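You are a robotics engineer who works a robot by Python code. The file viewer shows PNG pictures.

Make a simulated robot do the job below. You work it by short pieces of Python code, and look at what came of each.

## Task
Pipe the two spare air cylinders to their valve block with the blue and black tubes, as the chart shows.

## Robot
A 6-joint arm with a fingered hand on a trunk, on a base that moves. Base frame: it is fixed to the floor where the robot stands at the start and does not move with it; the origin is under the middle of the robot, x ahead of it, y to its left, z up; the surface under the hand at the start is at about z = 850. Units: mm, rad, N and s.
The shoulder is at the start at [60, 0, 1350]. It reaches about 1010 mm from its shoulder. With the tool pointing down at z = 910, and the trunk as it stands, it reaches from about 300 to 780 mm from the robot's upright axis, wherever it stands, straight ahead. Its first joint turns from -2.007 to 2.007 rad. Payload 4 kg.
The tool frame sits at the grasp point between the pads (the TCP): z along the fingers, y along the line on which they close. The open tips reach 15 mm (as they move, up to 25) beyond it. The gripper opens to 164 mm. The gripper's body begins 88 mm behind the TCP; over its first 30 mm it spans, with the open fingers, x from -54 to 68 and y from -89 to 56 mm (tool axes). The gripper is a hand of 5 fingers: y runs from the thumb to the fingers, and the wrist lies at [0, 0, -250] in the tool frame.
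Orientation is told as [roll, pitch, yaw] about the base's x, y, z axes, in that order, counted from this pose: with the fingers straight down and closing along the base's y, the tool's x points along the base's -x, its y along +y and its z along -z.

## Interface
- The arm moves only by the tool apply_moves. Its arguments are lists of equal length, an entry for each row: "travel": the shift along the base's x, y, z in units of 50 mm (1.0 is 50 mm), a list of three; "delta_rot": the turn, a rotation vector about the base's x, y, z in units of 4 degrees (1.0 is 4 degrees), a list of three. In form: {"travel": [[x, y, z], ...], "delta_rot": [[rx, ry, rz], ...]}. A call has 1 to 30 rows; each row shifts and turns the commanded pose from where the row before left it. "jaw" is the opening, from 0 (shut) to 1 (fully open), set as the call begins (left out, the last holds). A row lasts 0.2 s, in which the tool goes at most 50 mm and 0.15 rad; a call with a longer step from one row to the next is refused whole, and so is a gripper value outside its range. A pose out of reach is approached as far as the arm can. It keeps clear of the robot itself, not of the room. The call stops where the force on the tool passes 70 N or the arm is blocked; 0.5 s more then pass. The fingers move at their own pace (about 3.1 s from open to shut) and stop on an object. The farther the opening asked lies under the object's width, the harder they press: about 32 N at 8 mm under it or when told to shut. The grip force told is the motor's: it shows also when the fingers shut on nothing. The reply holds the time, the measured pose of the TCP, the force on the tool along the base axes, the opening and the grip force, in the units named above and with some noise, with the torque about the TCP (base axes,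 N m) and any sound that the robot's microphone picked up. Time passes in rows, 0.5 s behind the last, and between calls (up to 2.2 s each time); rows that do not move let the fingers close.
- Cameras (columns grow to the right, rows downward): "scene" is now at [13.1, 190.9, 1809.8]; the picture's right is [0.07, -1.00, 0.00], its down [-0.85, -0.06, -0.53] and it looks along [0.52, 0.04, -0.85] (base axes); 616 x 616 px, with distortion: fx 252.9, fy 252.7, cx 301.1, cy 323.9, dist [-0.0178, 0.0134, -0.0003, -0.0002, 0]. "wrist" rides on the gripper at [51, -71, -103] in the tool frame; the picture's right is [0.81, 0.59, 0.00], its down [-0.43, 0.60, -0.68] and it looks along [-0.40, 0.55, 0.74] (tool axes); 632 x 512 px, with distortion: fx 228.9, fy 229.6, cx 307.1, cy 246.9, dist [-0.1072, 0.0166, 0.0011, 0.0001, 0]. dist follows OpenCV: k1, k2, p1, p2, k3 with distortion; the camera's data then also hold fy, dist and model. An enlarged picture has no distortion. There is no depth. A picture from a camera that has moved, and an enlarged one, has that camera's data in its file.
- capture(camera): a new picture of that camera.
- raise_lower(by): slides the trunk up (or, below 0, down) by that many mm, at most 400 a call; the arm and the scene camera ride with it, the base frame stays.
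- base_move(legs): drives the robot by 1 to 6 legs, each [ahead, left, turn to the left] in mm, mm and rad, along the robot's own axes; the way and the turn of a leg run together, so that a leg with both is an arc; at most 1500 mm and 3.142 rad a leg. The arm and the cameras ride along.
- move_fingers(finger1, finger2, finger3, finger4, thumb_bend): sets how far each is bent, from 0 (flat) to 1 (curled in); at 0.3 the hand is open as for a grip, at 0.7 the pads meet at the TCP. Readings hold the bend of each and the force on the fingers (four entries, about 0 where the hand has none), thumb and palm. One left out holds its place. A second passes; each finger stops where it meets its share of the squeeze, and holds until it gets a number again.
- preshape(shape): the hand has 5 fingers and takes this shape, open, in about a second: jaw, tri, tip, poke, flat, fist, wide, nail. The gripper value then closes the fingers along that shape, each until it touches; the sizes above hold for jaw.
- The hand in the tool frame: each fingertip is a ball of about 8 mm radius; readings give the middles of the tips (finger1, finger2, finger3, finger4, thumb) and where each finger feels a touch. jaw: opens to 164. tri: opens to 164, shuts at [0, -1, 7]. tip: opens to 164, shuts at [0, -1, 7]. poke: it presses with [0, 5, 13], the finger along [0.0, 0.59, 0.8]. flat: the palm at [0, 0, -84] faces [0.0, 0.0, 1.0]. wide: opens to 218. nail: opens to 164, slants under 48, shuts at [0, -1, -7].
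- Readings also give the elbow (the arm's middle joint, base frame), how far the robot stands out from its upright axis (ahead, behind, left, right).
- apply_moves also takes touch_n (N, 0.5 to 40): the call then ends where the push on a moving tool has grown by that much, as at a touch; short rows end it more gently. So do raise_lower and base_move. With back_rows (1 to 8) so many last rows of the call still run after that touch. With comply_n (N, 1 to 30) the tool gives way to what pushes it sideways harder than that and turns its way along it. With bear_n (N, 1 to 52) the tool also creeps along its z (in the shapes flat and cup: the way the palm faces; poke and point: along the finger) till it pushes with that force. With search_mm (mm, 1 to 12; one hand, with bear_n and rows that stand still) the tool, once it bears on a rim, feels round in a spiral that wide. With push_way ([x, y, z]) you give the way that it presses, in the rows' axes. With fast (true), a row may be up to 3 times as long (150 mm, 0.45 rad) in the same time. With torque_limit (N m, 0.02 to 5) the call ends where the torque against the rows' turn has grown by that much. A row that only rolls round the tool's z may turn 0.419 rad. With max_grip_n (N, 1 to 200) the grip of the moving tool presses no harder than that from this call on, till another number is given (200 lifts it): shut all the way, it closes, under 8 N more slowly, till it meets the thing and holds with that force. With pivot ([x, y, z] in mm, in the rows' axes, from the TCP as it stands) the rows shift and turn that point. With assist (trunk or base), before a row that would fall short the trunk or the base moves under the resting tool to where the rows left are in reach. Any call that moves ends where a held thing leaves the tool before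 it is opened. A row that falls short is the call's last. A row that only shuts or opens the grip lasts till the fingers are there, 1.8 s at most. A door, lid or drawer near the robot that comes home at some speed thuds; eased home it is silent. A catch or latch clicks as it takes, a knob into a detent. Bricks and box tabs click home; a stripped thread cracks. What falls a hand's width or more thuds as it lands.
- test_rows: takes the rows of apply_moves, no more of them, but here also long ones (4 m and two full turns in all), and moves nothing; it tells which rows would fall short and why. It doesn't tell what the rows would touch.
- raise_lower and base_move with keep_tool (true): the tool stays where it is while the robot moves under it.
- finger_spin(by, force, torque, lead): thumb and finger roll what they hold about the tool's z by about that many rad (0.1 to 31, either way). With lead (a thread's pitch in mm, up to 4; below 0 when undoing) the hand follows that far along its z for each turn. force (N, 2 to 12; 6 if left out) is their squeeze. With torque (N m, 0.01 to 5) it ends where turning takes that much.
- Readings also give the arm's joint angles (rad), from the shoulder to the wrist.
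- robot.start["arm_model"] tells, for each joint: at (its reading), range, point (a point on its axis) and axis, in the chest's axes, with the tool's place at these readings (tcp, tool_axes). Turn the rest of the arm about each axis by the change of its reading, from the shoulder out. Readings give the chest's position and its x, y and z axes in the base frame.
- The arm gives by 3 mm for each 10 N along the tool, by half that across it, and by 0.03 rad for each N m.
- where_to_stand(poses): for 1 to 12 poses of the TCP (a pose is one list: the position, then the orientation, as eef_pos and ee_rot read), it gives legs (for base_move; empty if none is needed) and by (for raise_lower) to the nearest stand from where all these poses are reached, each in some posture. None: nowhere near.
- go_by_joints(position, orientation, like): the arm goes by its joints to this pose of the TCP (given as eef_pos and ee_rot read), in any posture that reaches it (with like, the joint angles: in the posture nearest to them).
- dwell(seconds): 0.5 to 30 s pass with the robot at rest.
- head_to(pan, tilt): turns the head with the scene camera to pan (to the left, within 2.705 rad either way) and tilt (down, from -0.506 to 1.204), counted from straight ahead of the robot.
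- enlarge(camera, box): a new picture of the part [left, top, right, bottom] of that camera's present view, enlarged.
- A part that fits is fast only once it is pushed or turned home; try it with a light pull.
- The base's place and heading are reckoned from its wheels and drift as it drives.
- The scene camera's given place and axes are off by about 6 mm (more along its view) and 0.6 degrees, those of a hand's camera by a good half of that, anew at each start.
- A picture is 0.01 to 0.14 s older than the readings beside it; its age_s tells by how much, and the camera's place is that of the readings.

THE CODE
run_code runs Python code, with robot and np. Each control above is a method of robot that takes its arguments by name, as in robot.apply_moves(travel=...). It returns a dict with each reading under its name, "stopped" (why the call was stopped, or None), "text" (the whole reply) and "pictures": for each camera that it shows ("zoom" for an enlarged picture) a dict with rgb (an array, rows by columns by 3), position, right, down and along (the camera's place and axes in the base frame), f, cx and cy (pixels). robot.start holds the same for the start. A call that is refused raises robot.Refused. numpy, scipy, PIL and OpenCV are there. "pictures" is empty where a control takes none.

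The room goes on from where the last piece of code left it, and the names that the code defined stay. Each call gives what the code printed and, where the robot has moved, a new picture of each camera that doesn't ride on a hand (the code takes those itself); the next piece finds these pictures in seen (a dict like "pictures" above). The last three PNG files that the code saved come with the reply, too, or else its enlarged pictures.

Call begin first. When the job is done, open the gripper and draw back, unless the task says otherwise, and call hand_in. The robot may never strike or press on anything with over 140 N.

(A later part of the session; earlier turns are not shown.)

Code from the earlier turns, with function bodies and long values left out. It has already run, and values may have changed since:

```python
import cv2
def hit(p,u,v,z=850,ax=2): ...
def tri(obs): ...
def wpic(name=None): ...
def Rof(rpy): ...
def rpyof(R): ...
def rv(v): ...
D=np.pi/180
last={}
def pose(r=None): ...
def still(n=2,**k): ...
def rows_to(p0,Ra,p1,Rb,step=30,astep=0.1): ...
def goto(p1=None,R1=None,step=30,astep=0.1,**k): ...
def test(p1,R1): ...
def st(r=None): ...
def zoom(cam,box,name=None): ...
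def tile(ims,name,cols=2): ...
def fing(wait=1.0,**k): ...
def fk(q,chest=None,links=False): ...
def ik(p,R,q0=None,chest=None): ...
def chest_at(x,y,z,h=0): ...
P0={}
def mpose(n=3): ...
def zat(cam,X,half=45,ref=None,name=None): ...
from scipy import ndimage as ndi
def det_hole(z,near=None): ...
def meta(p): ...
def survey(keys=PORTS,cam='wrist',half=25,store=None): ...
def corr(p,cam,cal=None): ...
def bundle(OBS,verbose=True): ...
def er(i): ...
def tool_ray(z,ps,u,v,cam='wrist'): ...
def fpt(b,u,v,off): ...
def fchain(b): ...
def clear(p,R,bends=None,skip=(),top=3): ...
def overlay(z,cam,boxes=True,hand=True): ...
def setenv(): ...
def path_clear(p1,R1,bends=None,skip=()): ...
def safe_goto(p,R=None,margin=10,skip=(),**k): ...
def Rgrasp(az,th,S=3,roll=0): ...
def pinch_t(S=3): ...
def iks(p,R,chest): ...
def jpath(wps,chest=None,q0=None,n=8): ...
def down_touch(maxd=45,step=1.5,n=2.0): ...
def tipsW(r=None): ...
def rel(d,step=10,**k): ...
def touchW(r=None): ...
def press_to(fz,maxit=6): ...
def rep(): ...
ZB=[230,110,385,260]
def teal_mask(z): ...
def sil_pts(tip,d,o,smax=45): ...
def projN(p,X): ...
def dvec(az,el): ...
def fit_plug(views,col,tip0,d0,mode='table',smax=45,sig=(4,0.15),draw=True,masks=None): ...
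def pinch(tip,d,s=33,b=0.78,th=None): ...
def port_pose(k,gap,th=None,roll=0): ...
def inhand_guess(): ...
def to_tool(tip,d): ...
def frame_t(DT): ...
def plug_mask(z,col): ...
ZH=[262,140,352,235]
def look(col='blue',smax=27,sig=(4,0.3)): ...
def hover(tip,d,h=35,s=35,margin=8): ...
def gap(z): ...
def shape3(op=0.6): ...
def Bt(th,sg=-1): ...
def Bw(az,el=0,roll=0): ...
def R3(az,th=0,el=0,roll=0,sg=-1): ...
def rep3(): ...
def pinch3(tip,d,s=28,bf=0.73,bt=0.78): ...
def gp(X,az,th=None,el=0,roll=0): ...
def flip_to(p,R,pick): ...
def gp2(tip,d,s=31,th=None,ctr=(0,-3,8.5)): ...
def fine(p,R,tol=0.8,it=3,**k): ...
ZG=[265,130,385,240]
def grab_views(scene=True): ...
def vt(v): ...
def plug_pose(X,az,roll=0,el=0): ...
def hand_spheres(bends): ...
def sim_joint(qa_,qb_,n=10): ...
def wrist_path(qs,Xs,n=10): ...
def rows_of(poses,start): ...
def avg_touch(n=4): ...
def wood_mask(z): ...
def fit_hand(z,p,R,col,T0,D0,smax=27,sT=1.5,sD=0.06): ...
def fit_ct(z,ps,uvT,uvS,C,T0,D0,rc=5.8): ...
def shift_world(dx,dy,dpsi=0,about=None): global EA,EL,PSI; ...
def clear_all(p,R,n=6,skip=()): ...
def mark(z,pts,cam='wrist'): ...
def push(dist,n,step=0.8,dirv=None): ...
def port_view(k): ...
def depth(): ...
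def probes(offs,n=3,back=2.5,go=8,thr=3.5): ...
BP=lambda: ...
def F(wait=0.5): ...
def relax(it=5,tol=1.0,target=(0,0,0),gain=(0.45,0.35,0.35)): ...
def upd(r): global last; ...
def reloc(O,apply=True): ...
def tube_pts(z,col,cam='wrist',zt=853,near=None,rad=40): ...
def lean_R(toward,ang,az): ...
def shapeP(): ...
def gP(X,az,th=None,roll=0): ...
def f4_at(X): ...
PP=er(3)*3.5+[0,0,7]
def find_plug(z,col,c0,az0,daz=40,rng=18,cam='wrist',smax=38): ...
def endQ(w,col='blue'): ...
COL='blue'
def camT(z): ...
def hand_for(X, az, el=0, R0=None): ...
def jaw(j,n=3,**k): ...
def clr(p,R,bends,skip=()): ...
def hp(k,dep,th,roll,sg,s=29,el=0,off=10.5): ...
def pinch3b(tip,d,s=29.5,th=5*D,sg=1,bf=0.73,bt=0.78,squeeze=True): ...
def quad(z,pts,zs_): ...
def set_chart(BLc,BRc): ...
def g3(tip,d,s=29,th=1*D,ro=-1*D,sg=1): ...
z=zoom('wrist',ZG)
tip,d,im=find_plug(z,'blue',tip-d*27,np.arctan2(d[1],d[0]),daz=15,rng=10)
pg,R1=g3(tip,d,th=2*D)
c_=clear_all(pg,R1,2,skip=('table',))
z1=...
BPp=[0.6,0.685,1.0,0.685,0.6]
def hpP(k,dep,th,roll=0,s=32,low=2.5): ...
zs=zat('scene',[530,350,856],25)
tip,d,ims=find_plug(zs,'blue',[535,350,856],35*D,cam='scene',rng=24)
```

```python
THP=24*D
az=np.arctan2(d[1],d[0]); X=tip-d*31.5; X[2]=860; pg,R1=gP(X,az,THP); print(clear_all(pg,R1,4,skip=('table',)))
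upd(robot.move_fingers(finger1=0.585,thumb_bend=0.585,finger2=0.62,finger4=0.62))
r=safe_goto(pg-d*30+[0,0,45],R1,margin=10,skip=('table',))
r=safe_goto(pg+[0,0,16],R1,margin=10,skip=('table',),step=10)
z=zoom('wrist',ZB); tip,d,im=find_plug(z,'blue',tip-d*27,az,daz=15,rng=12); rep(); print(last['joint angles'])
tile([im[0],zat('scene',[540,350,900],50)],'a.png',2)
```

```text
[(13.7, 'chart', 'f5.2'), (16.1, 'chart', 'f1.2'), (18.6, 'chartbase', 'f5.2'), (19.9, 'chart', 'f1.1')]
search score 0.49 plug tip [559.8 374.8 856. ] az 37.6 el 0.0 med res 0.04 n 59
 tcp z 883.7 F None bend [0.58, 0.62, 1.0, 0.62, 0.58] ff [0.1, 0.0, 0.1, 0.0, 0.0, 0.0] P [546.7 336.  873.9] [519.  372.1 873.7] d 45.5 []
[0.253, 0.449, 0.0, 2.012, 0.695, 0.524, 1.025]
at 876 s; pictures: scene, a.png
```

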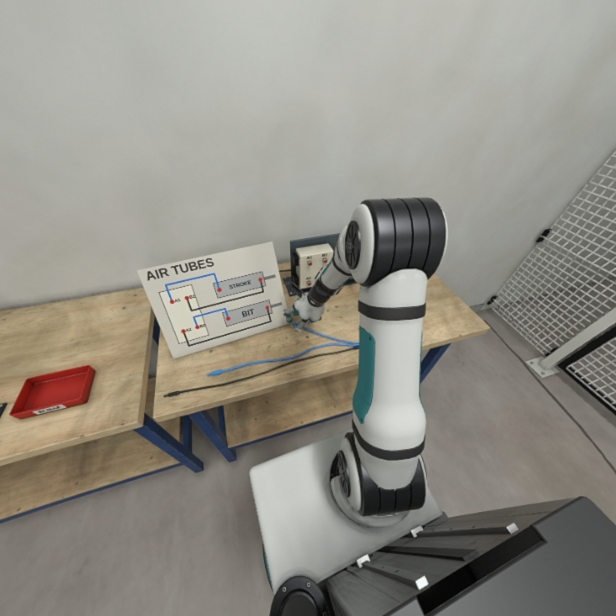

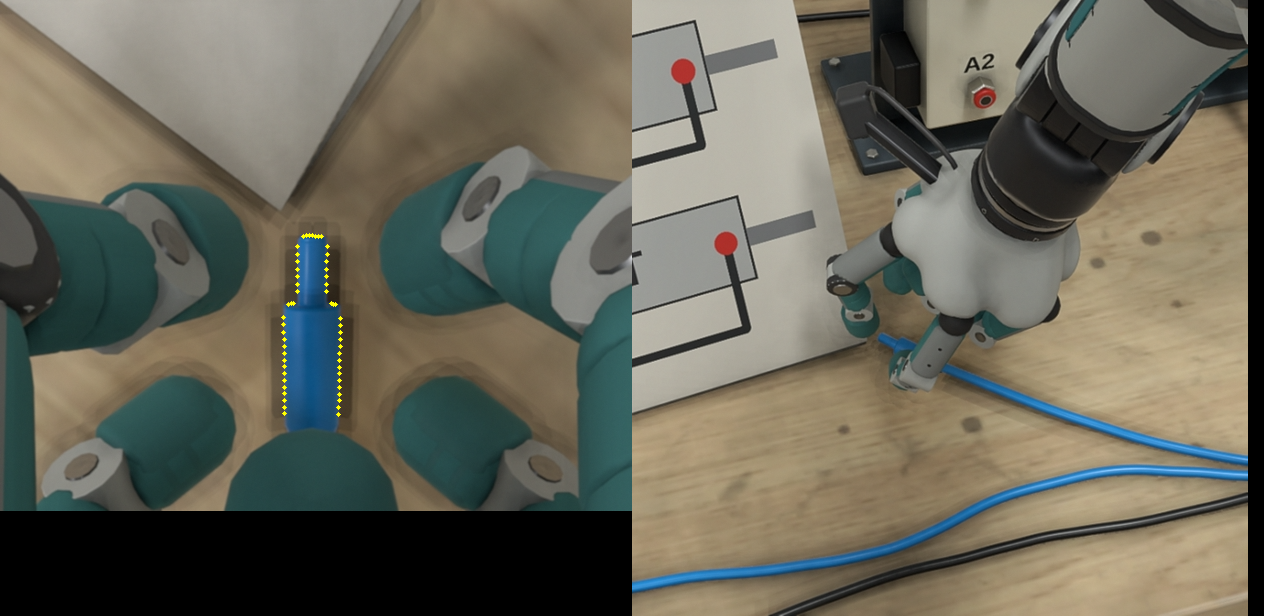

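```python
def pinchP(tip,d,th,s=31.5,b=0.725):
    X=tip-d*s; az=np.arctan2(d[1],d[0]); X[2]=865
    p1,R1=gP(X,az,th); fine(p1,R1,it=2)
    upd(robot.move_fingers(finger2=0.645,finger4=0.645)); down_touch(14,0.6,1.5); rel([0,0,0.8]); rep()
    upd(robot.move_fingers(finger2=0.668,finger4=0.668)); down_touch(5,0.35,1.2); rep()
    z0=zoom('wrist',ZH)
    upd(robot.move_fingers(finger2=b,finger4=b)); rep()
    z1=zoom('wrist',ZH); print('gap',gap(z1)); return z0,z1
z0,z1=pinchP(tip,d,THP)
rel([0,0,3.5],1.5); rep(); z2=zoom('wrist',ZH); print('gap',gap(z2))
upd(robot.dwell(seconds=2)); rep(); z3=zoom('wrist',ZH); print('gap',gap(z3))
tile([z0,z1,z2,z3],'a.png',2)
```

```text
tcp z 869.6 F None bend [0.58, 0.64, 1.0, 0.64, 0.58] ff [0.0, 0.0, 0.0, 0.1, 0.0, 0.0] P [543.7 337.6 861. ] [521.1 368.7 860.7] d 38.4 []
 tcp z 867.4 F None bend [0.58, 0.66, 1.0, 0.66, 0.58] ff [0.0, 0.7, 0.0, 0.8, 0.1, 0.1] P [544.2 340.9 859.9] [525.2 365.7 859.8] d 31.2 [None, array([542.4, 343.5, 849.2]), None, array([527.7, 364. , 849.1]), None]
 tcp z 868.4 F [-0.94, 0.19, 2.21] bend [0.58, 0.67, 1.0, 0.69, 0.58] ff [0.1, 4.8, 0.0, 5.4, 0.0, 0.0] P [543.4 343.6 859.7] [531.4 361.3 860.8] d 21.4 [None, array([539.5, 348. , 856.6]), None, array([534.5, 358. , 858.6]), None]
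gap 50
 tcp z 870.7 F None bend [0.58, 0.66, 1.0, 0.69, 0.58] ff [0.0, 3.6, 0.0, 3.5, 0.0, 0.0] P [543.  343.5 862.3] [530.5 362.4 864.2] d 22.7 [None, array([538.9, 348.2, 858.8]), None, array([533.9, 356.4, 860.2]), None]
gap 50
 tcp z 870.8 F [0.07, 0.09, -0.27] bend [0.58, 0.66, 1.0, 0.69, 0.58] ff [0.1, 3.5, 0.0, 3.5, 0.0, 0.0] P [543.5 343.  862.4] [531.  361.9 864.3] d 22.7 [None, array([539.9, 347.1, 859.7]), None, array([533.9, 355.8, 859.7]), None]
gap 50
at 889 s; pictures: scene, a.png
```

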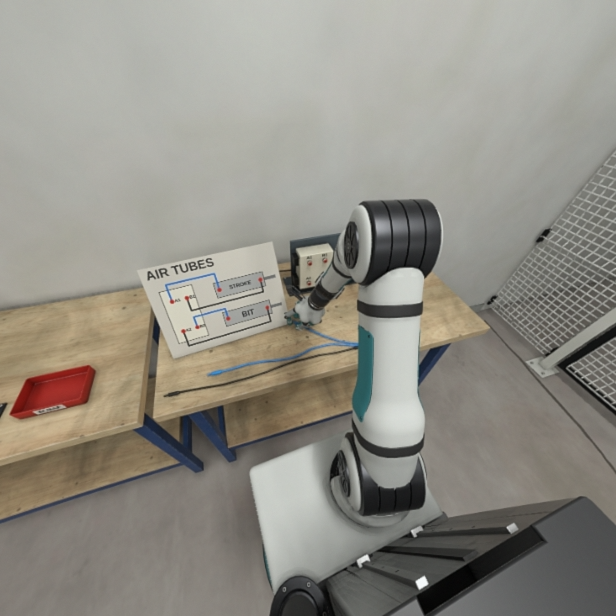

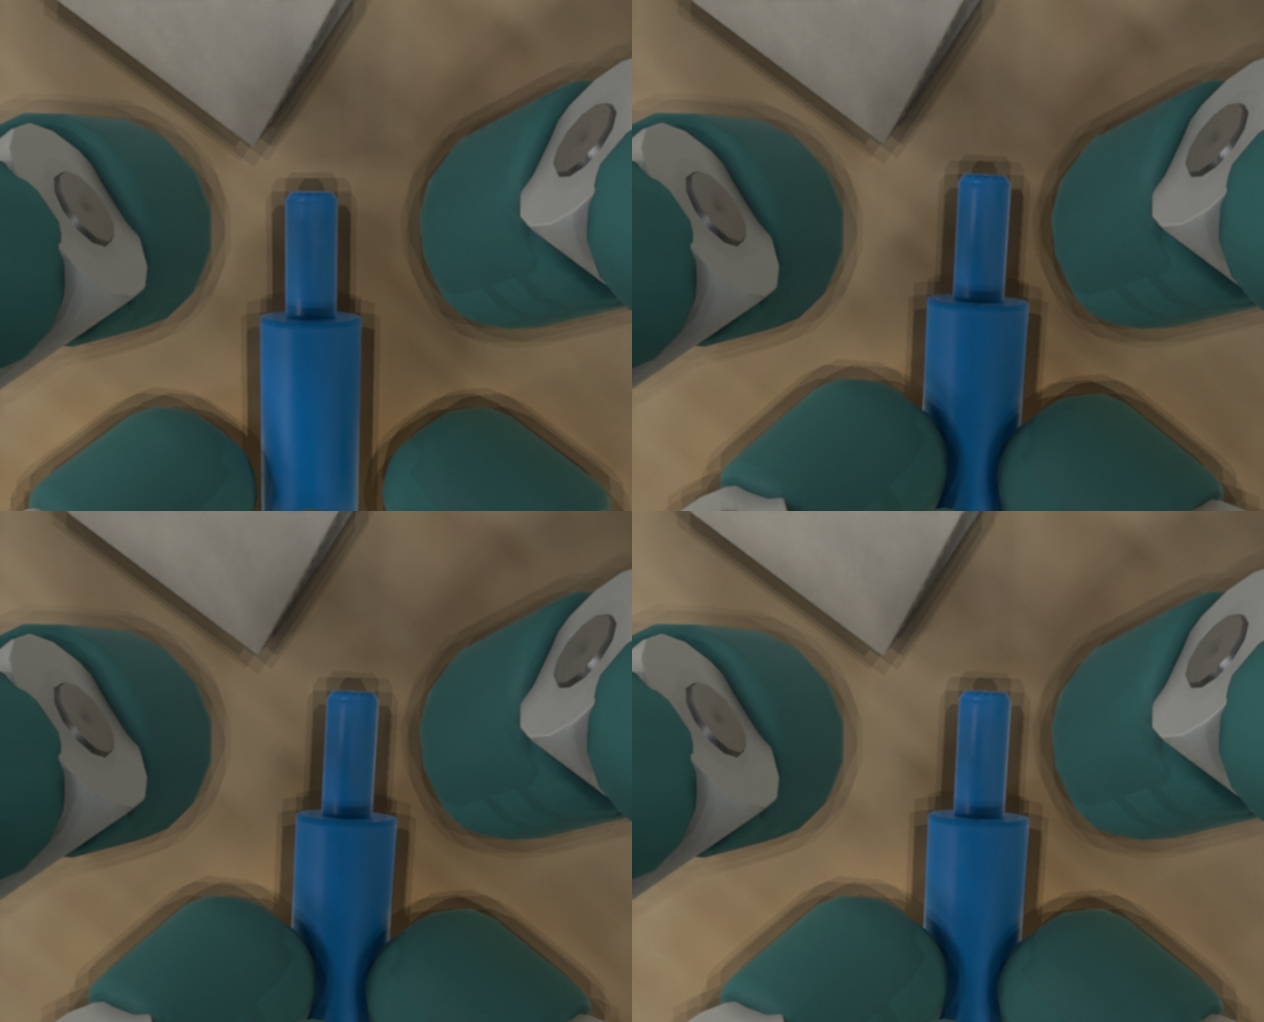

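```python
def inhand(z1,z2,tip,d,col=None):
    col=col or COL
    t1,d1,im1=fit_plug([(z1,'wrist')],col,tip,d,mode='table',smax=30)
    c1,A1_=camT(z1); c2,A2_=camT(z2)
    t2=c2+A2_@A1_.T@(t1-c1); d2=A2_@A1_.T@d1
    return t2,d2,im1[0]
def gapf(z):
    im=ndi.gaussian_filter(np.asarray(z['rgb']).astype(float),(1,0.7,0)); t=teal_mask(z)
    ws=[(~t[v,250:420]).sum() for v in range(380,505)]; return round(float(np.sort(ws)[:12].mean()),1)
t2,d2,im=inhand(z1,z3,tip+[1.5,-4,0],d)
p,R=pose(); TT=R.T@(t2-p); DT=R.T@d2; print(TT,DT,gapf(z3))
ims=[im]
for X,a in (([575,330,861],25),([600,280,861],10),([620,230,861],-4.1)):
    p1,R1=hand_for(X,a*D); r=safe_goto(p1,R1,margin=8,skip=('table',),step=6,astep=0.03); rep(); z=zoom('wrist',ZH); print(gapf(z)); ims.append(z)
    if r is None or r['stopped'] or gapf(z)<42: break
tile(ims,'a.png',2)
```

```text
plug tip [564.5 372.8 856. ] az 35.2 el -0.0 med res 0.05 n 44
[ 18.7 -18.5  24.1] [ 0.6 -0.7  0.4] 50.4
 tcp z 872.0 F None bend [0.58, 0.66, 1.0, 0.69, 0.58] ff [0.1, 3.1, 0.0, 3.0, 0.0, 0.0] P [547.3 307.5 862.3] [539.6 328.3 865.6] d 22.4 [None, array([544.5, 312.7, 861.1]), None, array([541.6, 322.2, 860.8]), None]
48.0
 tcp z 873.3 F None bend [0.58, 0.68, 1.0, 0.71, 0.58] ff [0.1, 2.3, 0.0, 2.8, 0.1, 0.1] P [569.5 265.1 865.4] [567.8 281.8 866.9] d 16.9 [None, array([569.3, 268.1, 858. ]), None, array([567.5, 278.3, 856.8]), None]
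9.0
at 894 s; pictures: scene, a.png
```

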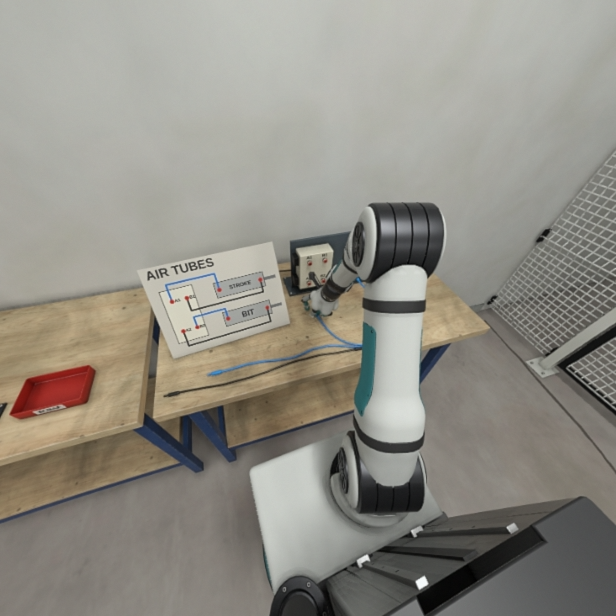

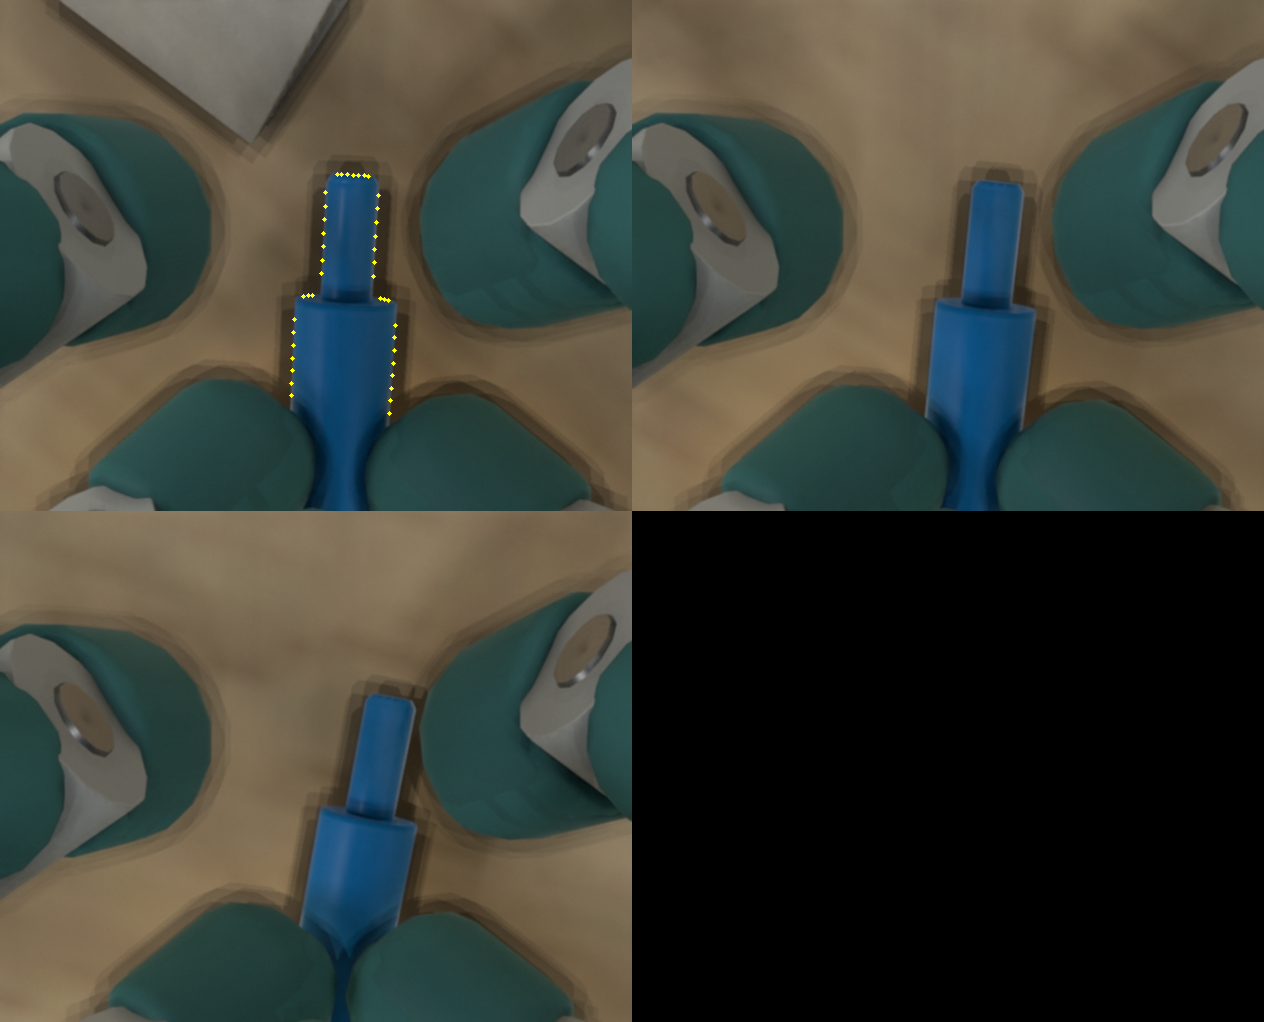

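```python
zs=zoom('scene',[190,270,370,400]); cs=corr(zs,'scene')
def topview(z,cam,x0,x1,y0,y1,zz=853,res=0.7):
    c=corr(z,cam); xs=np.arange(x1,x0,-res); ys=np.arange(y1,y0,-res); G=np.stack(np.meshgrid(xs,ys,indexing='ij'),-1); Wp=np.c_[G.reshape(-1,2),np.full(G.shape[0]*G.shape[1],zz)]
    uv=projN(c,Wp).reshape(G.shape).astype(np.float32); im=cv2.remap(np.asarray(z['rgb']).astype(np.uint8),uv[...,0],uv[...,1],cv2.INTER_LINEAR)
    for x in range(int(np.ceil(x0/50))*50,int(x1),50):
        v=int((x1-x)/res); cv2.line(im,(0,v),(12,v),(255,0,0),1); cv2.putText(im,str(x),(14,v+4),0,0.4,(255,0,0),1)
        for y in range(int(np.ceil(y0/50))*50,int(y1),50): cv2.circle(im,(int((y1-y)/res),v),1,(255,0,0),-1)
    for y in range(int(np.ceil(y0/50))*50,int(y1),50):
        u=int((y1-y)/res); cv2.line(im,(u,0),(u,12),(255,0,0),1); cv2.putText(im,str(y),(u-12,24),0,0.4,(255,0,0),1)
    return im
tile([topview(zs,'scene',300,680,100,760)],'a.png',1)
```

```text
at 894 s; pictures: a.png
```

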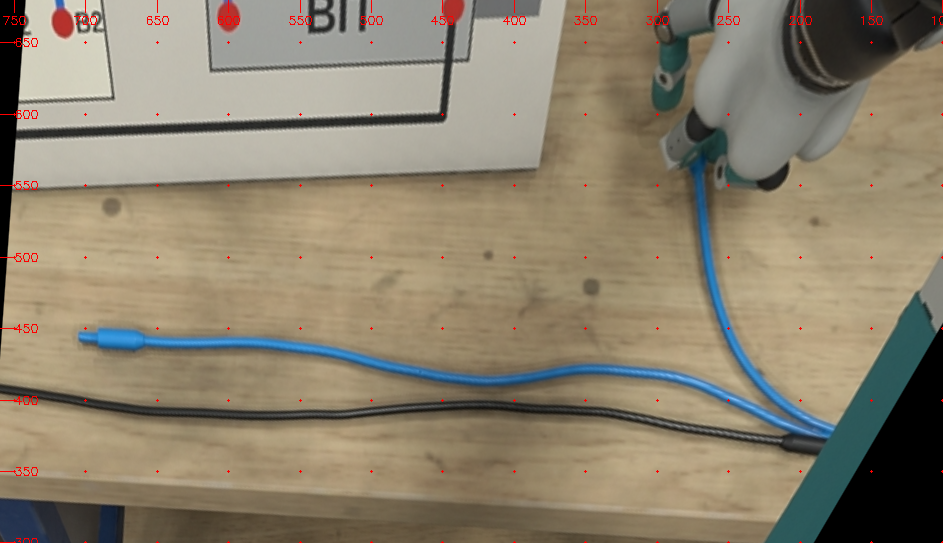

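```python
def pinch_pt():
    T=tipsW(); return 0.5*(T[1]+T[3])
def hand_az():
    p,R=pose(); f=R@(-er(3)); return np.arctan2(f[1],f[0])
THP=38*D
upd(robot.move_fingers(finger2=0.63,finger4=0.63))
p1,R1=gP([570,277,861.5],4*D,THP); goto(p1,R1,step=5,astep=0.07); rep()
z=zoom('wrist',ZB); tip,d,im=find_plug(z,'blue',[574,279,856],4*D,daz=25,rng=12)
tile([im[0]],'a.png',1)
```

```text
tcp z 868.3 F None bend [0.58, 0.63, 1.0, 0.63, 0.58] ff [0.0, 0.2, 0.1, 0.9, 0.0, 0.0] P [568.3 253.9 859.9] [565.6 296.7 858.9] d 42.9 [None, None, None, array([568.1, 292.5, 850.1]), None]
search score 0.49 plug tip [599.7 286.6 856. ] az 5.2 el 0.0 med res 0.11 n 49
at 896 s; pictures: scene, a.png
```

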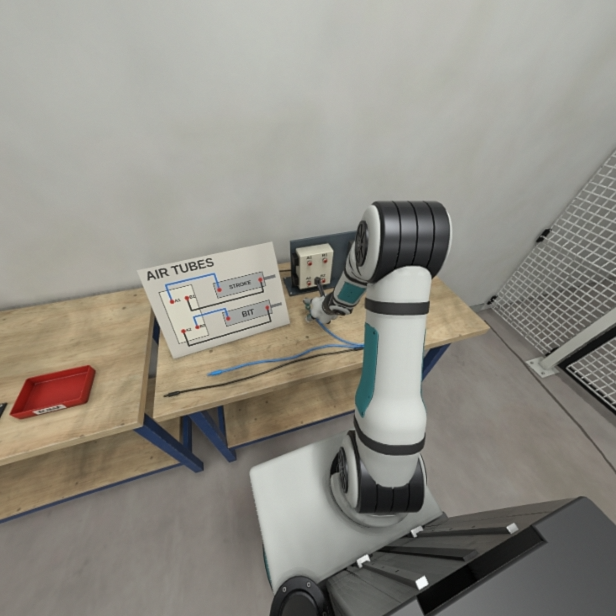

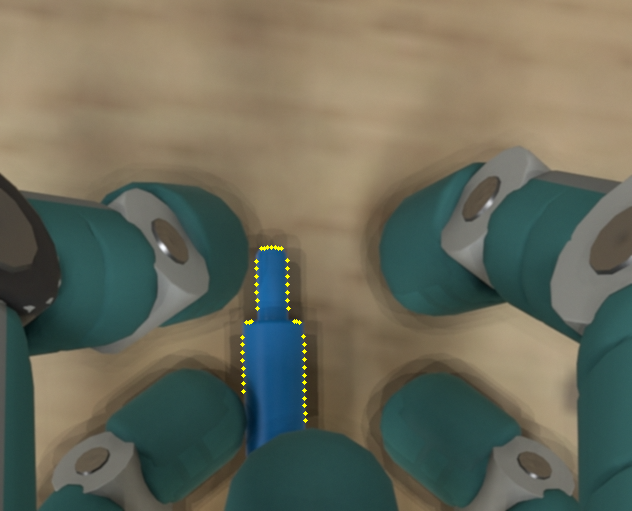

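```python
def cage_step(tip,d,step,s=32,h=861.3,th=None,lead=0):
    az=np.arctan2(d[1],d[0]); lf=np.array([-d[1],d[0],0]); X=tip-d*s+lf*step; X[2]=h
    p1,R1=gP(X,az+lead,THP if th is None else th)
    c=path_clear(p1,R1,skip=('table','chartbase'))
    if c[0]<6: print('clearance',c); return None
    goto(p1,R1,step=4,astep=0.05)
    z=zoom('wrist',ZB); Xp=pinch_pt()
    t,dd,im=find_plug(z,COL,[Xp[0],Xp[1],856]+d*5,az+lead,daz=20,rng=10.5)
    print('   pads',Xp,'ff',last['finger forces'],'s %.1f off %.1f'%((t-Xp)@dd,(t-Xp)@np.array([-dd[1],dd[0],0])),'clr',c[:3])
    return t,dd,im[0]
upd(robot.move_fingers(finger2=0.645,finger4=0.645)); ims=[]
for i in range(7):
    o=cage_step(tip,d,14,lead=3*D)
    if o is None: break
    tip,d,im=o; ims.append(cv2.resize(im,None,fx=0.5,fy=0.5))
tile(ims,'a.png',4)
```

```text
search score 0.49 plug tip [593.3 309.4 856. ] az 14.6 el 0.0 med res 0.11 n 50
   pads [564.8 298.5 860.2] ff [0.1, 0.1, 0.0, 0.0, 0.0, 0.0] s 30.4 off 3.4 clr (42.8, 'chart', 'f5.1')
search score 0.52 plug tip [585.  326.6 856. ] az 20.3 el 0.0 med res 0.10 n 51
   pads [556.7 314.6 861.1] ff [0.0, 0.0, 0.1, 0.0, 0.1, 0.0] s 30.7 off 1.4 clr (26.0, 'chart', 'f5.1')
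search score 0.54 plug tip [580.7 333.9 856. ] az 23.1 el 0.0 med res 0.12 n 49
   pads [549.3 325.2 859.9] ff [0.0, 0.3, 0.0, 0.5, 0.0, 0.0] s 32.3 off -4.3 clr (18.9, 'chart', 'f5.2')
STOPPED stopped in row 1: the held thing left the tool; the commanded pose is now the measured one
search score 0.51 plug tip [580.5 334.4 856. ] az 23.6 el 0.0 med res 0.08 n 48
   pads [549.4 328.6 861.6] ff [0.1, 0.0, 0.0, 1.5, 0.0, 0.0] s 30.9 off -7.1 clr (16.5, 'chart', 'f5.2')
search score 0.34 plug tip [575.5 340.8 856. ] az 26.0 el 0.0 med res 0.08 n 50
   pads [544.  331.2 860.2] ff [0.0, 1.4, 0.1, 2.6, 0.0, 0.0] s 32.5 off -5.2 clr (16.5, 'chart', 'f5.2')
search score 0.36 plug tip [570.5 348.6 856. ] az 29.3 el 0.0 med res 0.08 n 50
   pads [539.9 339.5 860. ] ff [0.0, 3.0, 0.1, 2.3, 0.0, 0.1] s 31.2 off -7.0 clr (16.6, 'chart', 'f5.2')
search score 0.18 plug tip [564.4 357.5 856. ] az 32.4 el 0.0 med res 0.05 n 50
   pads [532.6 343.6 858.8] ff [0.1, 0.2, 0.0, 3.1, 0.0, 0.1] s 34.2 off -5.3 clr (17.5, 'chart', 'f5.2')
at 906 s; pictures: scene, a.png
```

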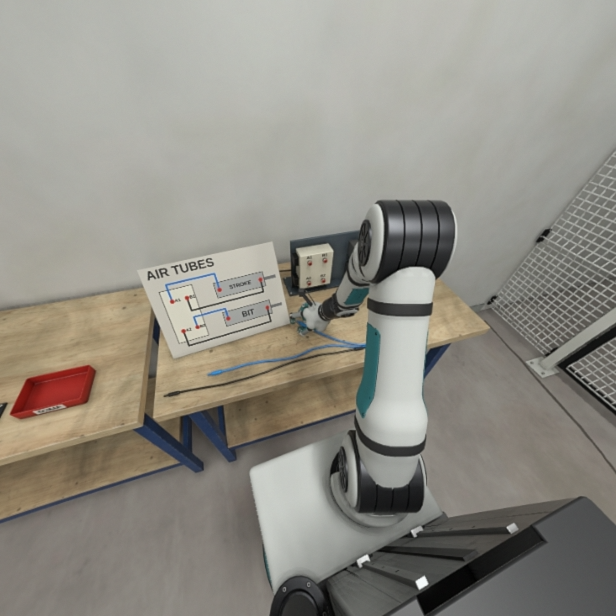

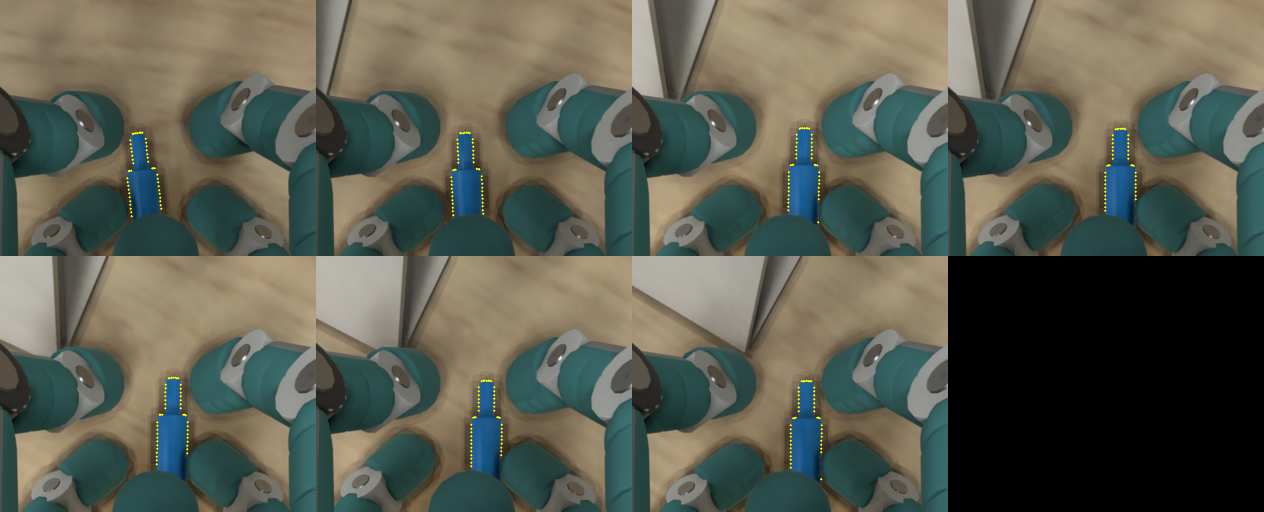

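```python
ims=[]
for i in range(12):
    o=cage_step(tip,d,17,h=862.4,lead=3*D)
    if o is None: break
    tip,d,im=o; ims.append(cv2.resize(im,None,fx=0.5,fy=0.5))
    Xp=pinch_pt()
    if (tip-d*31)[0]<468 or abs((tip-Xp)@d-32)>6 or abs((tip-Xp)@np.array([-d[1],d[0],0]))>10: break
zs=zoom('scene',[190,270,370,400]); tv=topview(zs,'scene',300,640,180,600)
tile(ims,'b.png',4); tile([tv],'a.png',1)
```

```text
search score 0.34 plug tip [553.4 367.9 856. ] az 35.3 el 0.0 med res 0.04 n 49
   pads [524.3 353.9 859.9] ff [0.0, 0.2, 0.1, 0.1, 0.0, 0.0] s 31.8 off -5.3 clr (22.4, 'chart', 'f5.2')
search score 0.48 plug tip [546.5 376.5 856. ] az 38.5 el 0.0 med res 0.06 n 47
   pads [517.1 362.3 860.6] ff [0.0, 0.1, 0.1, 0.0, 0.0, 0.0] s 31.8 off -7.2 clr (22.7, 'chart', 'f1.2')
search score 0.52 plug tip [537.  384.2 856. ] az 41.2 el 0.0 med res 0.08 n 49
   pads [508.6 368.5 861.2] ff [0.0, 0.1, 0.0, 0.0, 0.0, 0.0] s 31.7 off -6.9 clr (22.2, 'chart', 'f1.2')
search score 0.45 plug tip [527.2 391.9 856. ] az 45.0 el 0.0 med res 0.08 n 50
   pads [499.1 373.7 859.4] ff [0.0, 0.3, 0.1, 0.0, 0.0, 0.1] s 32.7 off -7.0 clr (27.2, 'chart', 'f1.2')
search score 0.48 plug tip [519.  398.8 856. ] az 47.8 el 0.0 med res 0.11 n 48
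   pads [493.5 379.8 862.2] ff [0.0, 0.1, 0.0, 0.0, 0.0, 0.0] s 31.2 off -6.2 clr (34.4, 'chart', 'f1.2')
search score 0.48 plug tip [509.4 406.1 856. ] az 51.8 el 0.0 med res 0.08 n 52
   pads [482.6 382.8 859.3] ff [0.0, 0.3, 0.1, 0.0, 0.1, 0.0] s 34.9 off -6.6 clr (40.8, 'chart', 'f1.2')
search score 0.41 plug tip [497.9 413.1 856. ] az 57.8 el -0.0 med res 0.06 n 48
   pads [475.2 389.7 861.1] ff [0.0, 0.1, 0.0, 0.1, 0.0, 0.0] s 32.0 off -6.7 clr (49.0, 'chart', 'f1.2')
search score 0.49 plug tip [487.3 418.7 856. ] az 62.1 el 0.0 med res 0.08 n 48
   pads [467.3 391.5 861.4] ff [0.0, 0.1, 0.1, 0.0, 0.0, 0.0] s 33.4 off -4.9 clr (55.9, 'chart', 'f1.2')
search score 0.36 plug tip [473.6 424.2 856. ] az 67.3 el 0.0 med res 0.09 n 50
   pads [454.6 396.8 861. ] ff [0.0, 0.0, 0.1, 0.0, 0.0, 0.0] s 32.6 off -7.0 clr (65.8, 'chart', 'f1.2')
at 916 s; pictures: scene, b.png, a.png
```

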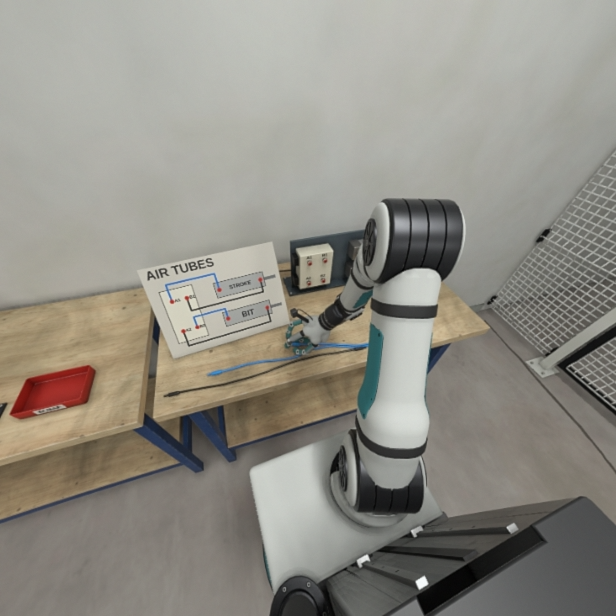

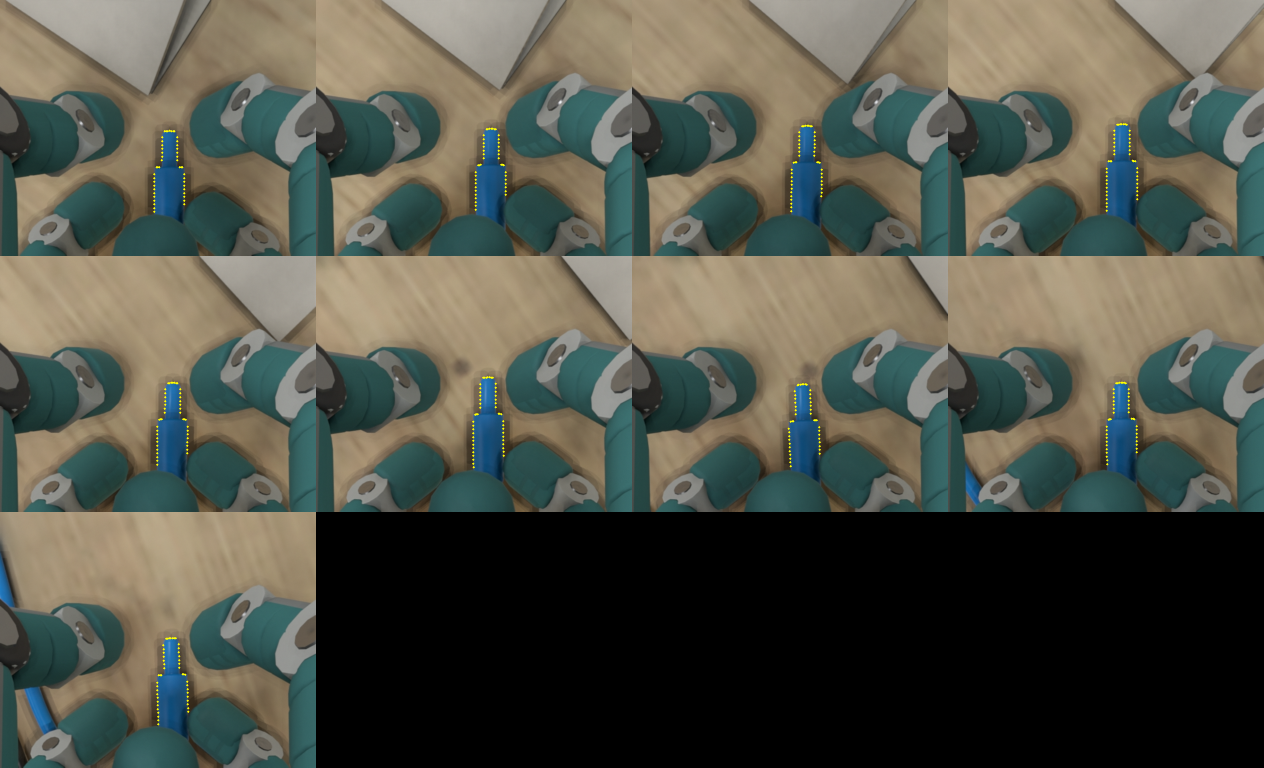

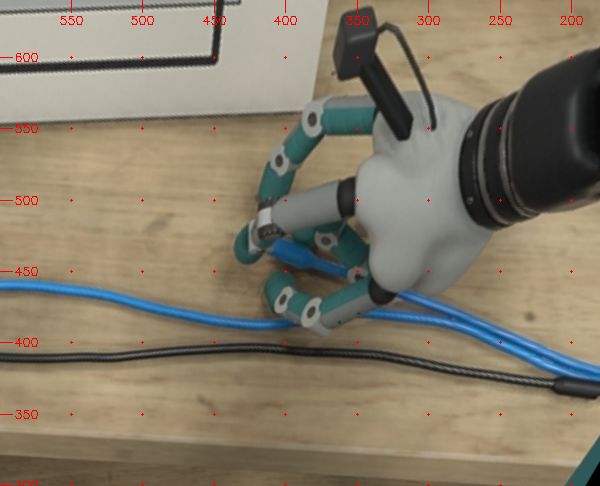

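```python
upd(robot.move_fingers(finger2=0.66,finger4=0.66))
o=cage_step(tip,d,13,h=862.4,lead=3*D); tip,d,im=o
z=zoom('wrist',[120,60,420,303]); c=corr(z,'wrist')
m=plug_mask(z,'blue'); ys,xs_=np.nonzero(m); Wp=np.array([hit(c,u,v,853) for u,v in zip(xs_[::3],ys[::3])])
sel=Wp[(Wp[:,0]<432)&(Wp[:,1]>380)&(Wp[:,1]<480)]
for y in range(385,480,10):
    s_=sel[abs(sel[:,1]-y)<2]
    if len(s_): print(y,np.round([s_[:,0].min(),s_[:,0].mean(),s_[:,0].max()],1))
tile([z,topview(z,'wrist',360,520,340,520,res=0.35)],'a.png',2)
```

```text
search score 0.64 plug tip [462.8 428.3 856. ] az 71.1 el -0.0 med res 0.09 n 50
   pads [446.8 397.4 860.8] ff [0.1, 0.1, 0.1, 0.1, 0.0, 0.0] s 34.5 off -5.1 clr (74.9, 'chart', 'f1.2')
385 [414.6 416.9 418.5]
415 [410.2 412.9 415.7]
425 [410.4 412.  414.8]
455 [415.1 418.3 420.6]
465 [416.5 419.8 423. ]
475 [418.8 421.8 425.1]
at 918 s; pictures: scene, a.png
```

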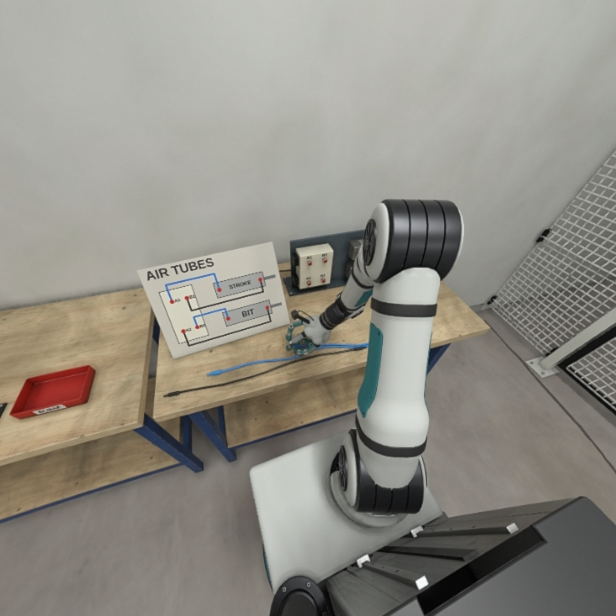

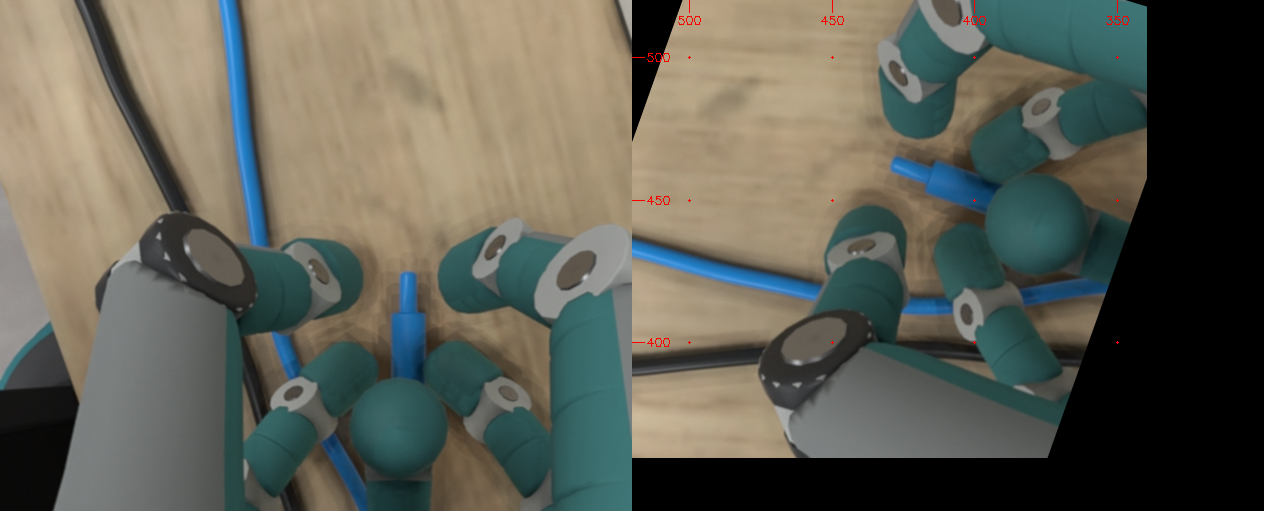

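```python
az=np.arctan2(d[1],d[0]); X=tip-d*30.5; X[2]=862; p1,R1=gP(X,az,THP); goto(p1,R1,step=3,astep=0.05)
upd(robot.move_fingers(finger2=0.668,finger4=0.668)); down_touch(5,0.35,1.2); rep()
upd(robot.move_fingers(finger2=0.725,finger4=0.725)); rep()
z1=zoom('wrist',ZH); print(gapf(z1))
rel([0,0,9],3); z2=zoom('wrist',ZH); rep(); print(gapf(z2))
t2,d2,im=inhand(z1,z2,tip,d); p,R=pose(); TT=R.T@(t2-p); DT=R.T@d2; print(TT,DT)
ims=[im,z2]
if gapf(z2)>40:
    p1,R1=hand_for(np.array([413.2,408,864.5])+dvec(90*D,0)*30,90*D); goto(p1,R1,step=6,astep=0.05); rep(); z3=zoom('wrist',ZH); print(gapf(z3)); ims.append(z3)
    if gapf(z3)>35:
        r=down_touch(12,0.6,8); print(r['stopped'],r['contact_force']); rep(); z4=zoom('wrist',ZH); print(gapf(z4)); ims.append(z4)
tile(ims,'a.png',2)
```

```text
tcp z 867.9 F None bend [0.58, 0.66, 1.0, 0.66, 0.58] ff [0.1, 0.1, 0.0, 0.0, 0.1, 0.0] P [468.9 394.5 859.8] [439.8 404.7 860.9] d 30.8 []
 tcp z 868.6 F [0.03, -0.22, 0.92] bend [0.58, 0.68, 1.0, 0.68, 0.58] ff [0.0, 6.7, 0.0, 6.6, 0.1, 0.0] P [466.  399.2 860.9] [446.7 406.1 861.3] d 20.5 [None, array([461.6, 401.3, 859.7]), None, array([451.7, 404.3, 858.2]), None]
36.3
 tcp z 876.5 F None bend [0.58, 0.68, 1.0, 0.68, 0.58] ff [0.0, 5.5, 0.0, 5.4, 0.0, 0.0] P [466.  397.  868.4] [447.1 403.8 869.1] d 20.1 [None, array([460.3, 399.2, 866.3]), None, array([451.6, 400.5, 866.3]), None]
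33.9
plug tip [466.9 430.1 856. ] az 69.3 el -0.0 med res 0.09 n 39
[ 13.  -15.   31.7] [ 0.5 -0.6  0.6]
at 924 s; pictures: scene, a.png
```

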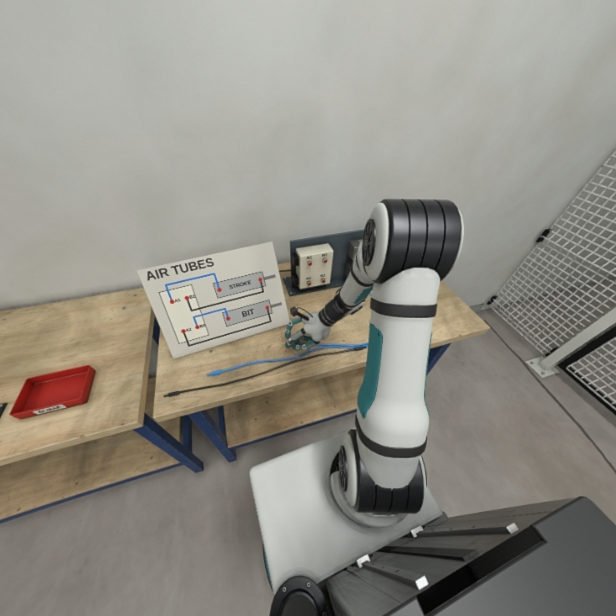

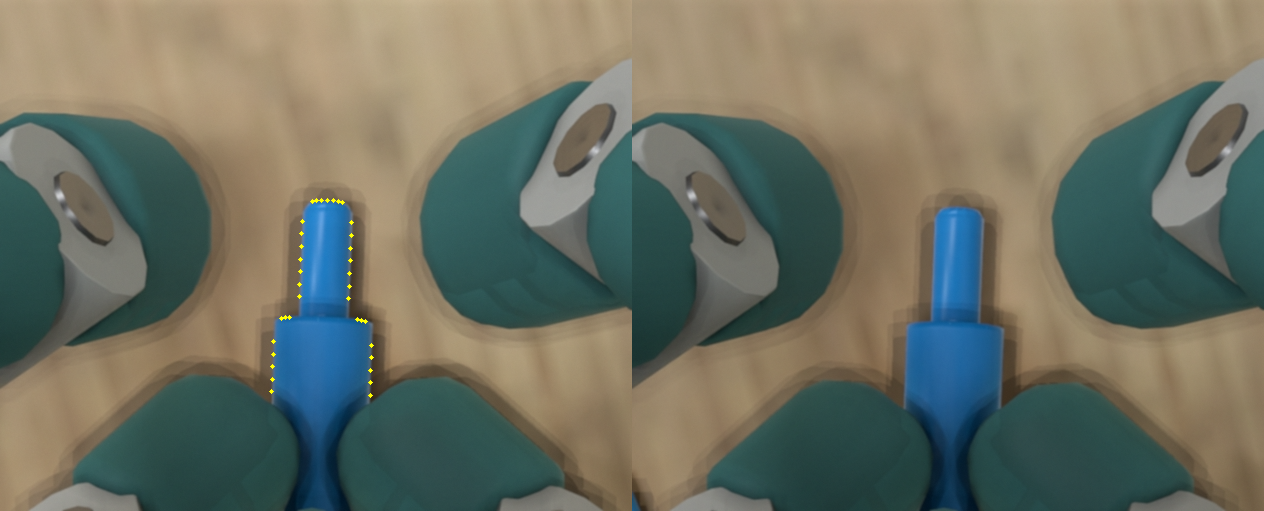

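```python
z2=zoom('wrist',ZH); print(gapf(z2)); ims=[z2]
if gapf(z2)>22:
    p1,R1=hand_for(np.array([413.2,408,864])+dvec(88*D,0)*30,88*D); goto(p1,R1,step=7,astep=0.06); rep(); z3=zoom('wrist',ZH); print(gapf(z3)); ims.append(z3)
    if gapf(z3)>12:
        r=down_touch(12,0.6,8); print(r['stopped'],r['contact_force']); rep(); z4=zoom('wrist',ZH); print(gapf(z4)); ims.append(z4)
ims.append(zoom('wrist',ZB))
tile(ims,'a.png',2)
```

```text
34.0
 tcp z 877.2 F None bend [0.58, 0.68, 1.0, 0.68, 0.58] ff [0.0, 0.0, 0.1, 0.0, 0.0, 0.0] P [421.5 406.6 868.9] [402.3 407.8 869.8] d 19.3 []
0.0
at 926 s; pictures: scene, a.png
```

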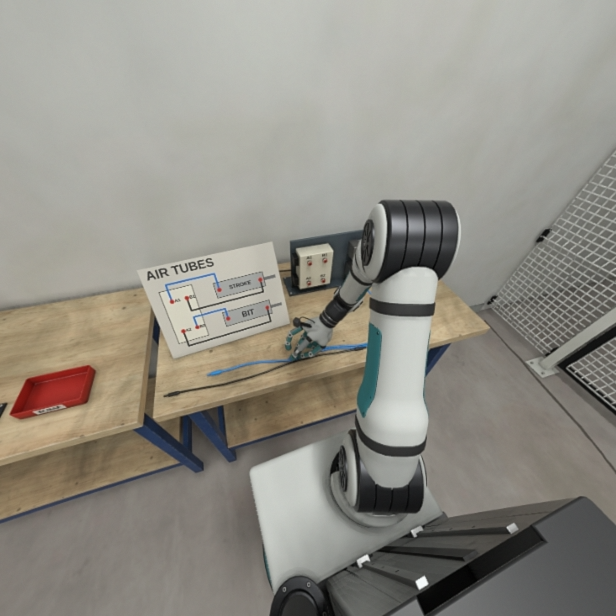

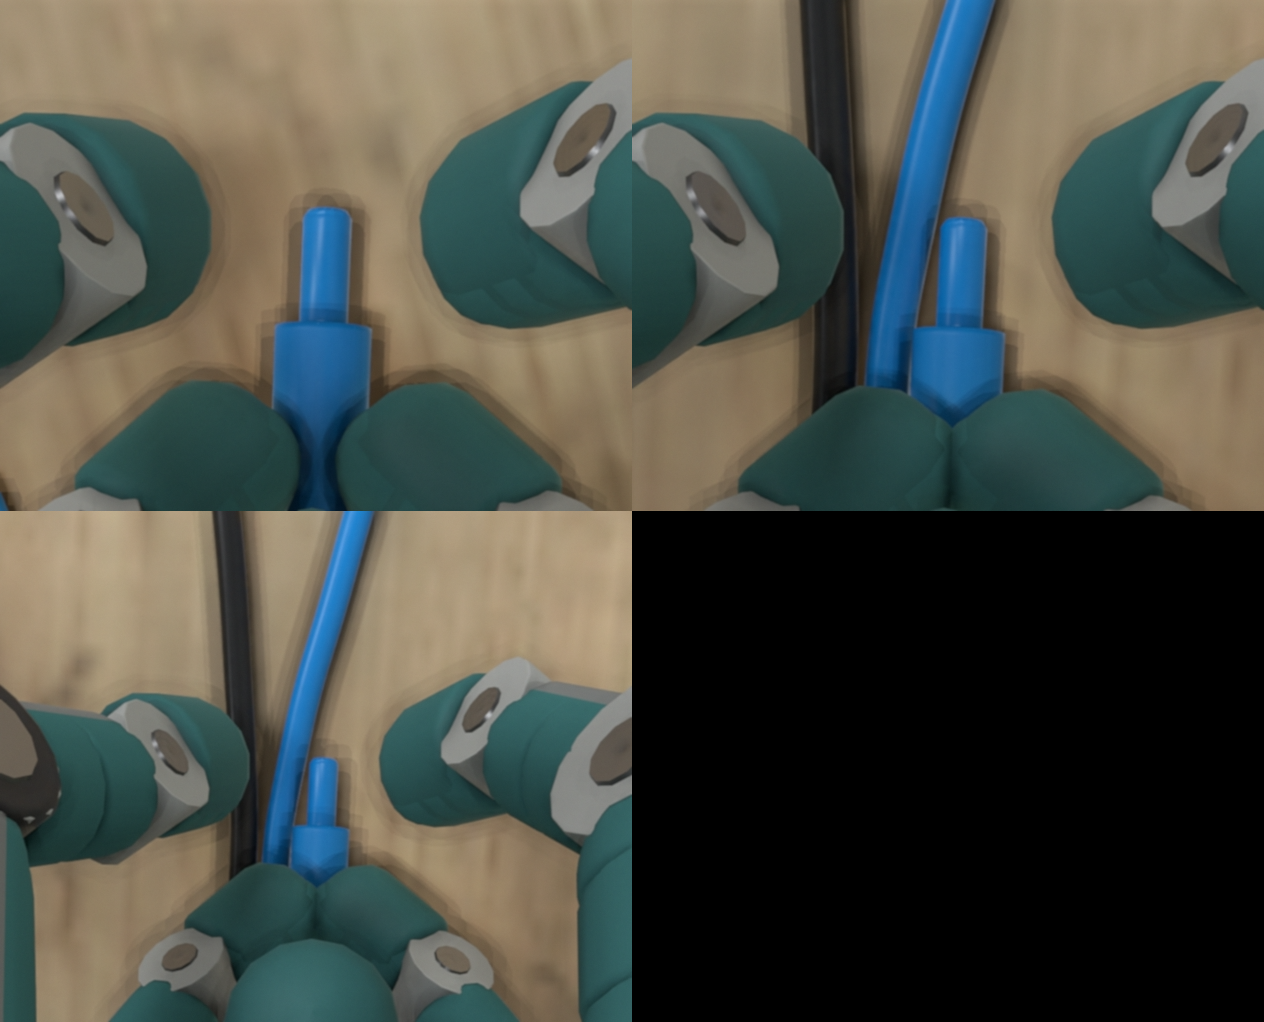

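```python
upd(robot.move_fingers(finger2=0.63,finger4=0.63)); rep()
z=zoom('wrist',ZB); ims=[z]
for X in ([419,408,867.5],[428,407,866],[436,406,863.5],[442,405,862.2]):
    p1,R1=gP(X,86*D,THP); goto(p1,R1,step=3,astep=0.03); rep(); ims.append(zoom('wrist',ZB))
tip,d,im=find_plug(ims[-1],'blue',[434,410,856],82*D,daz=20,rng=10)
tile(ims+im,'a.png',3)
```

```text
tcp z 877.2 F [0.05, 0.25, -0.04] bend [0.58, 0.63, 1.0, 0.64, 0.58] ff [0.0, 0.0, 0.0, 0.0, 0.0, 0.0] P [432.9 402.7 867.2] [392.5 402.6 867.7] d 40.4 []
 tcp z 874.5 F None bend [0.58, 0.63, 1.0, 0.63, 0.58] ff [0.0, 0.1, 0.0, 0.1, 0.0, 0.1] P [440.2 403.6 864.5] [398.3 406.7 864.5] d 42.0 []
 tcp z 874.6 F None bend [0.58, 0.63, 1.0, 0.63, 0.58] ff [0.1, 0.1, 0.0, 0.1, 0.0, 0.0] P [449.6 402.2 864.6] [406.6 404.2 865.6] d 43.0 []
 tcp z 871.5 F None bend [0.58, 0.63, 1.0, 0.63, 0.58] ff [0.0, 0.0, 0.0, 0.1, 0.0, 0.0] P [457.  402.6 861.7] [414.5 406.1 862.4] d 42.6 []
 tcp z 869.5 F None bend [0.58, 0.63, 1.0, 0.63, 0.58] ff [0.0, 0.0, 0.1, 0.1, 0.0, 0.0] P [464.5 402.  859.4] [422.  405.  860.7] d 42.6 []
search score 0.50 plug tip [443.1 435.8 856. ] az 74.8 el 0.0 med res 0.08 n 51
at 932 s; pictures: scene, a.png
```

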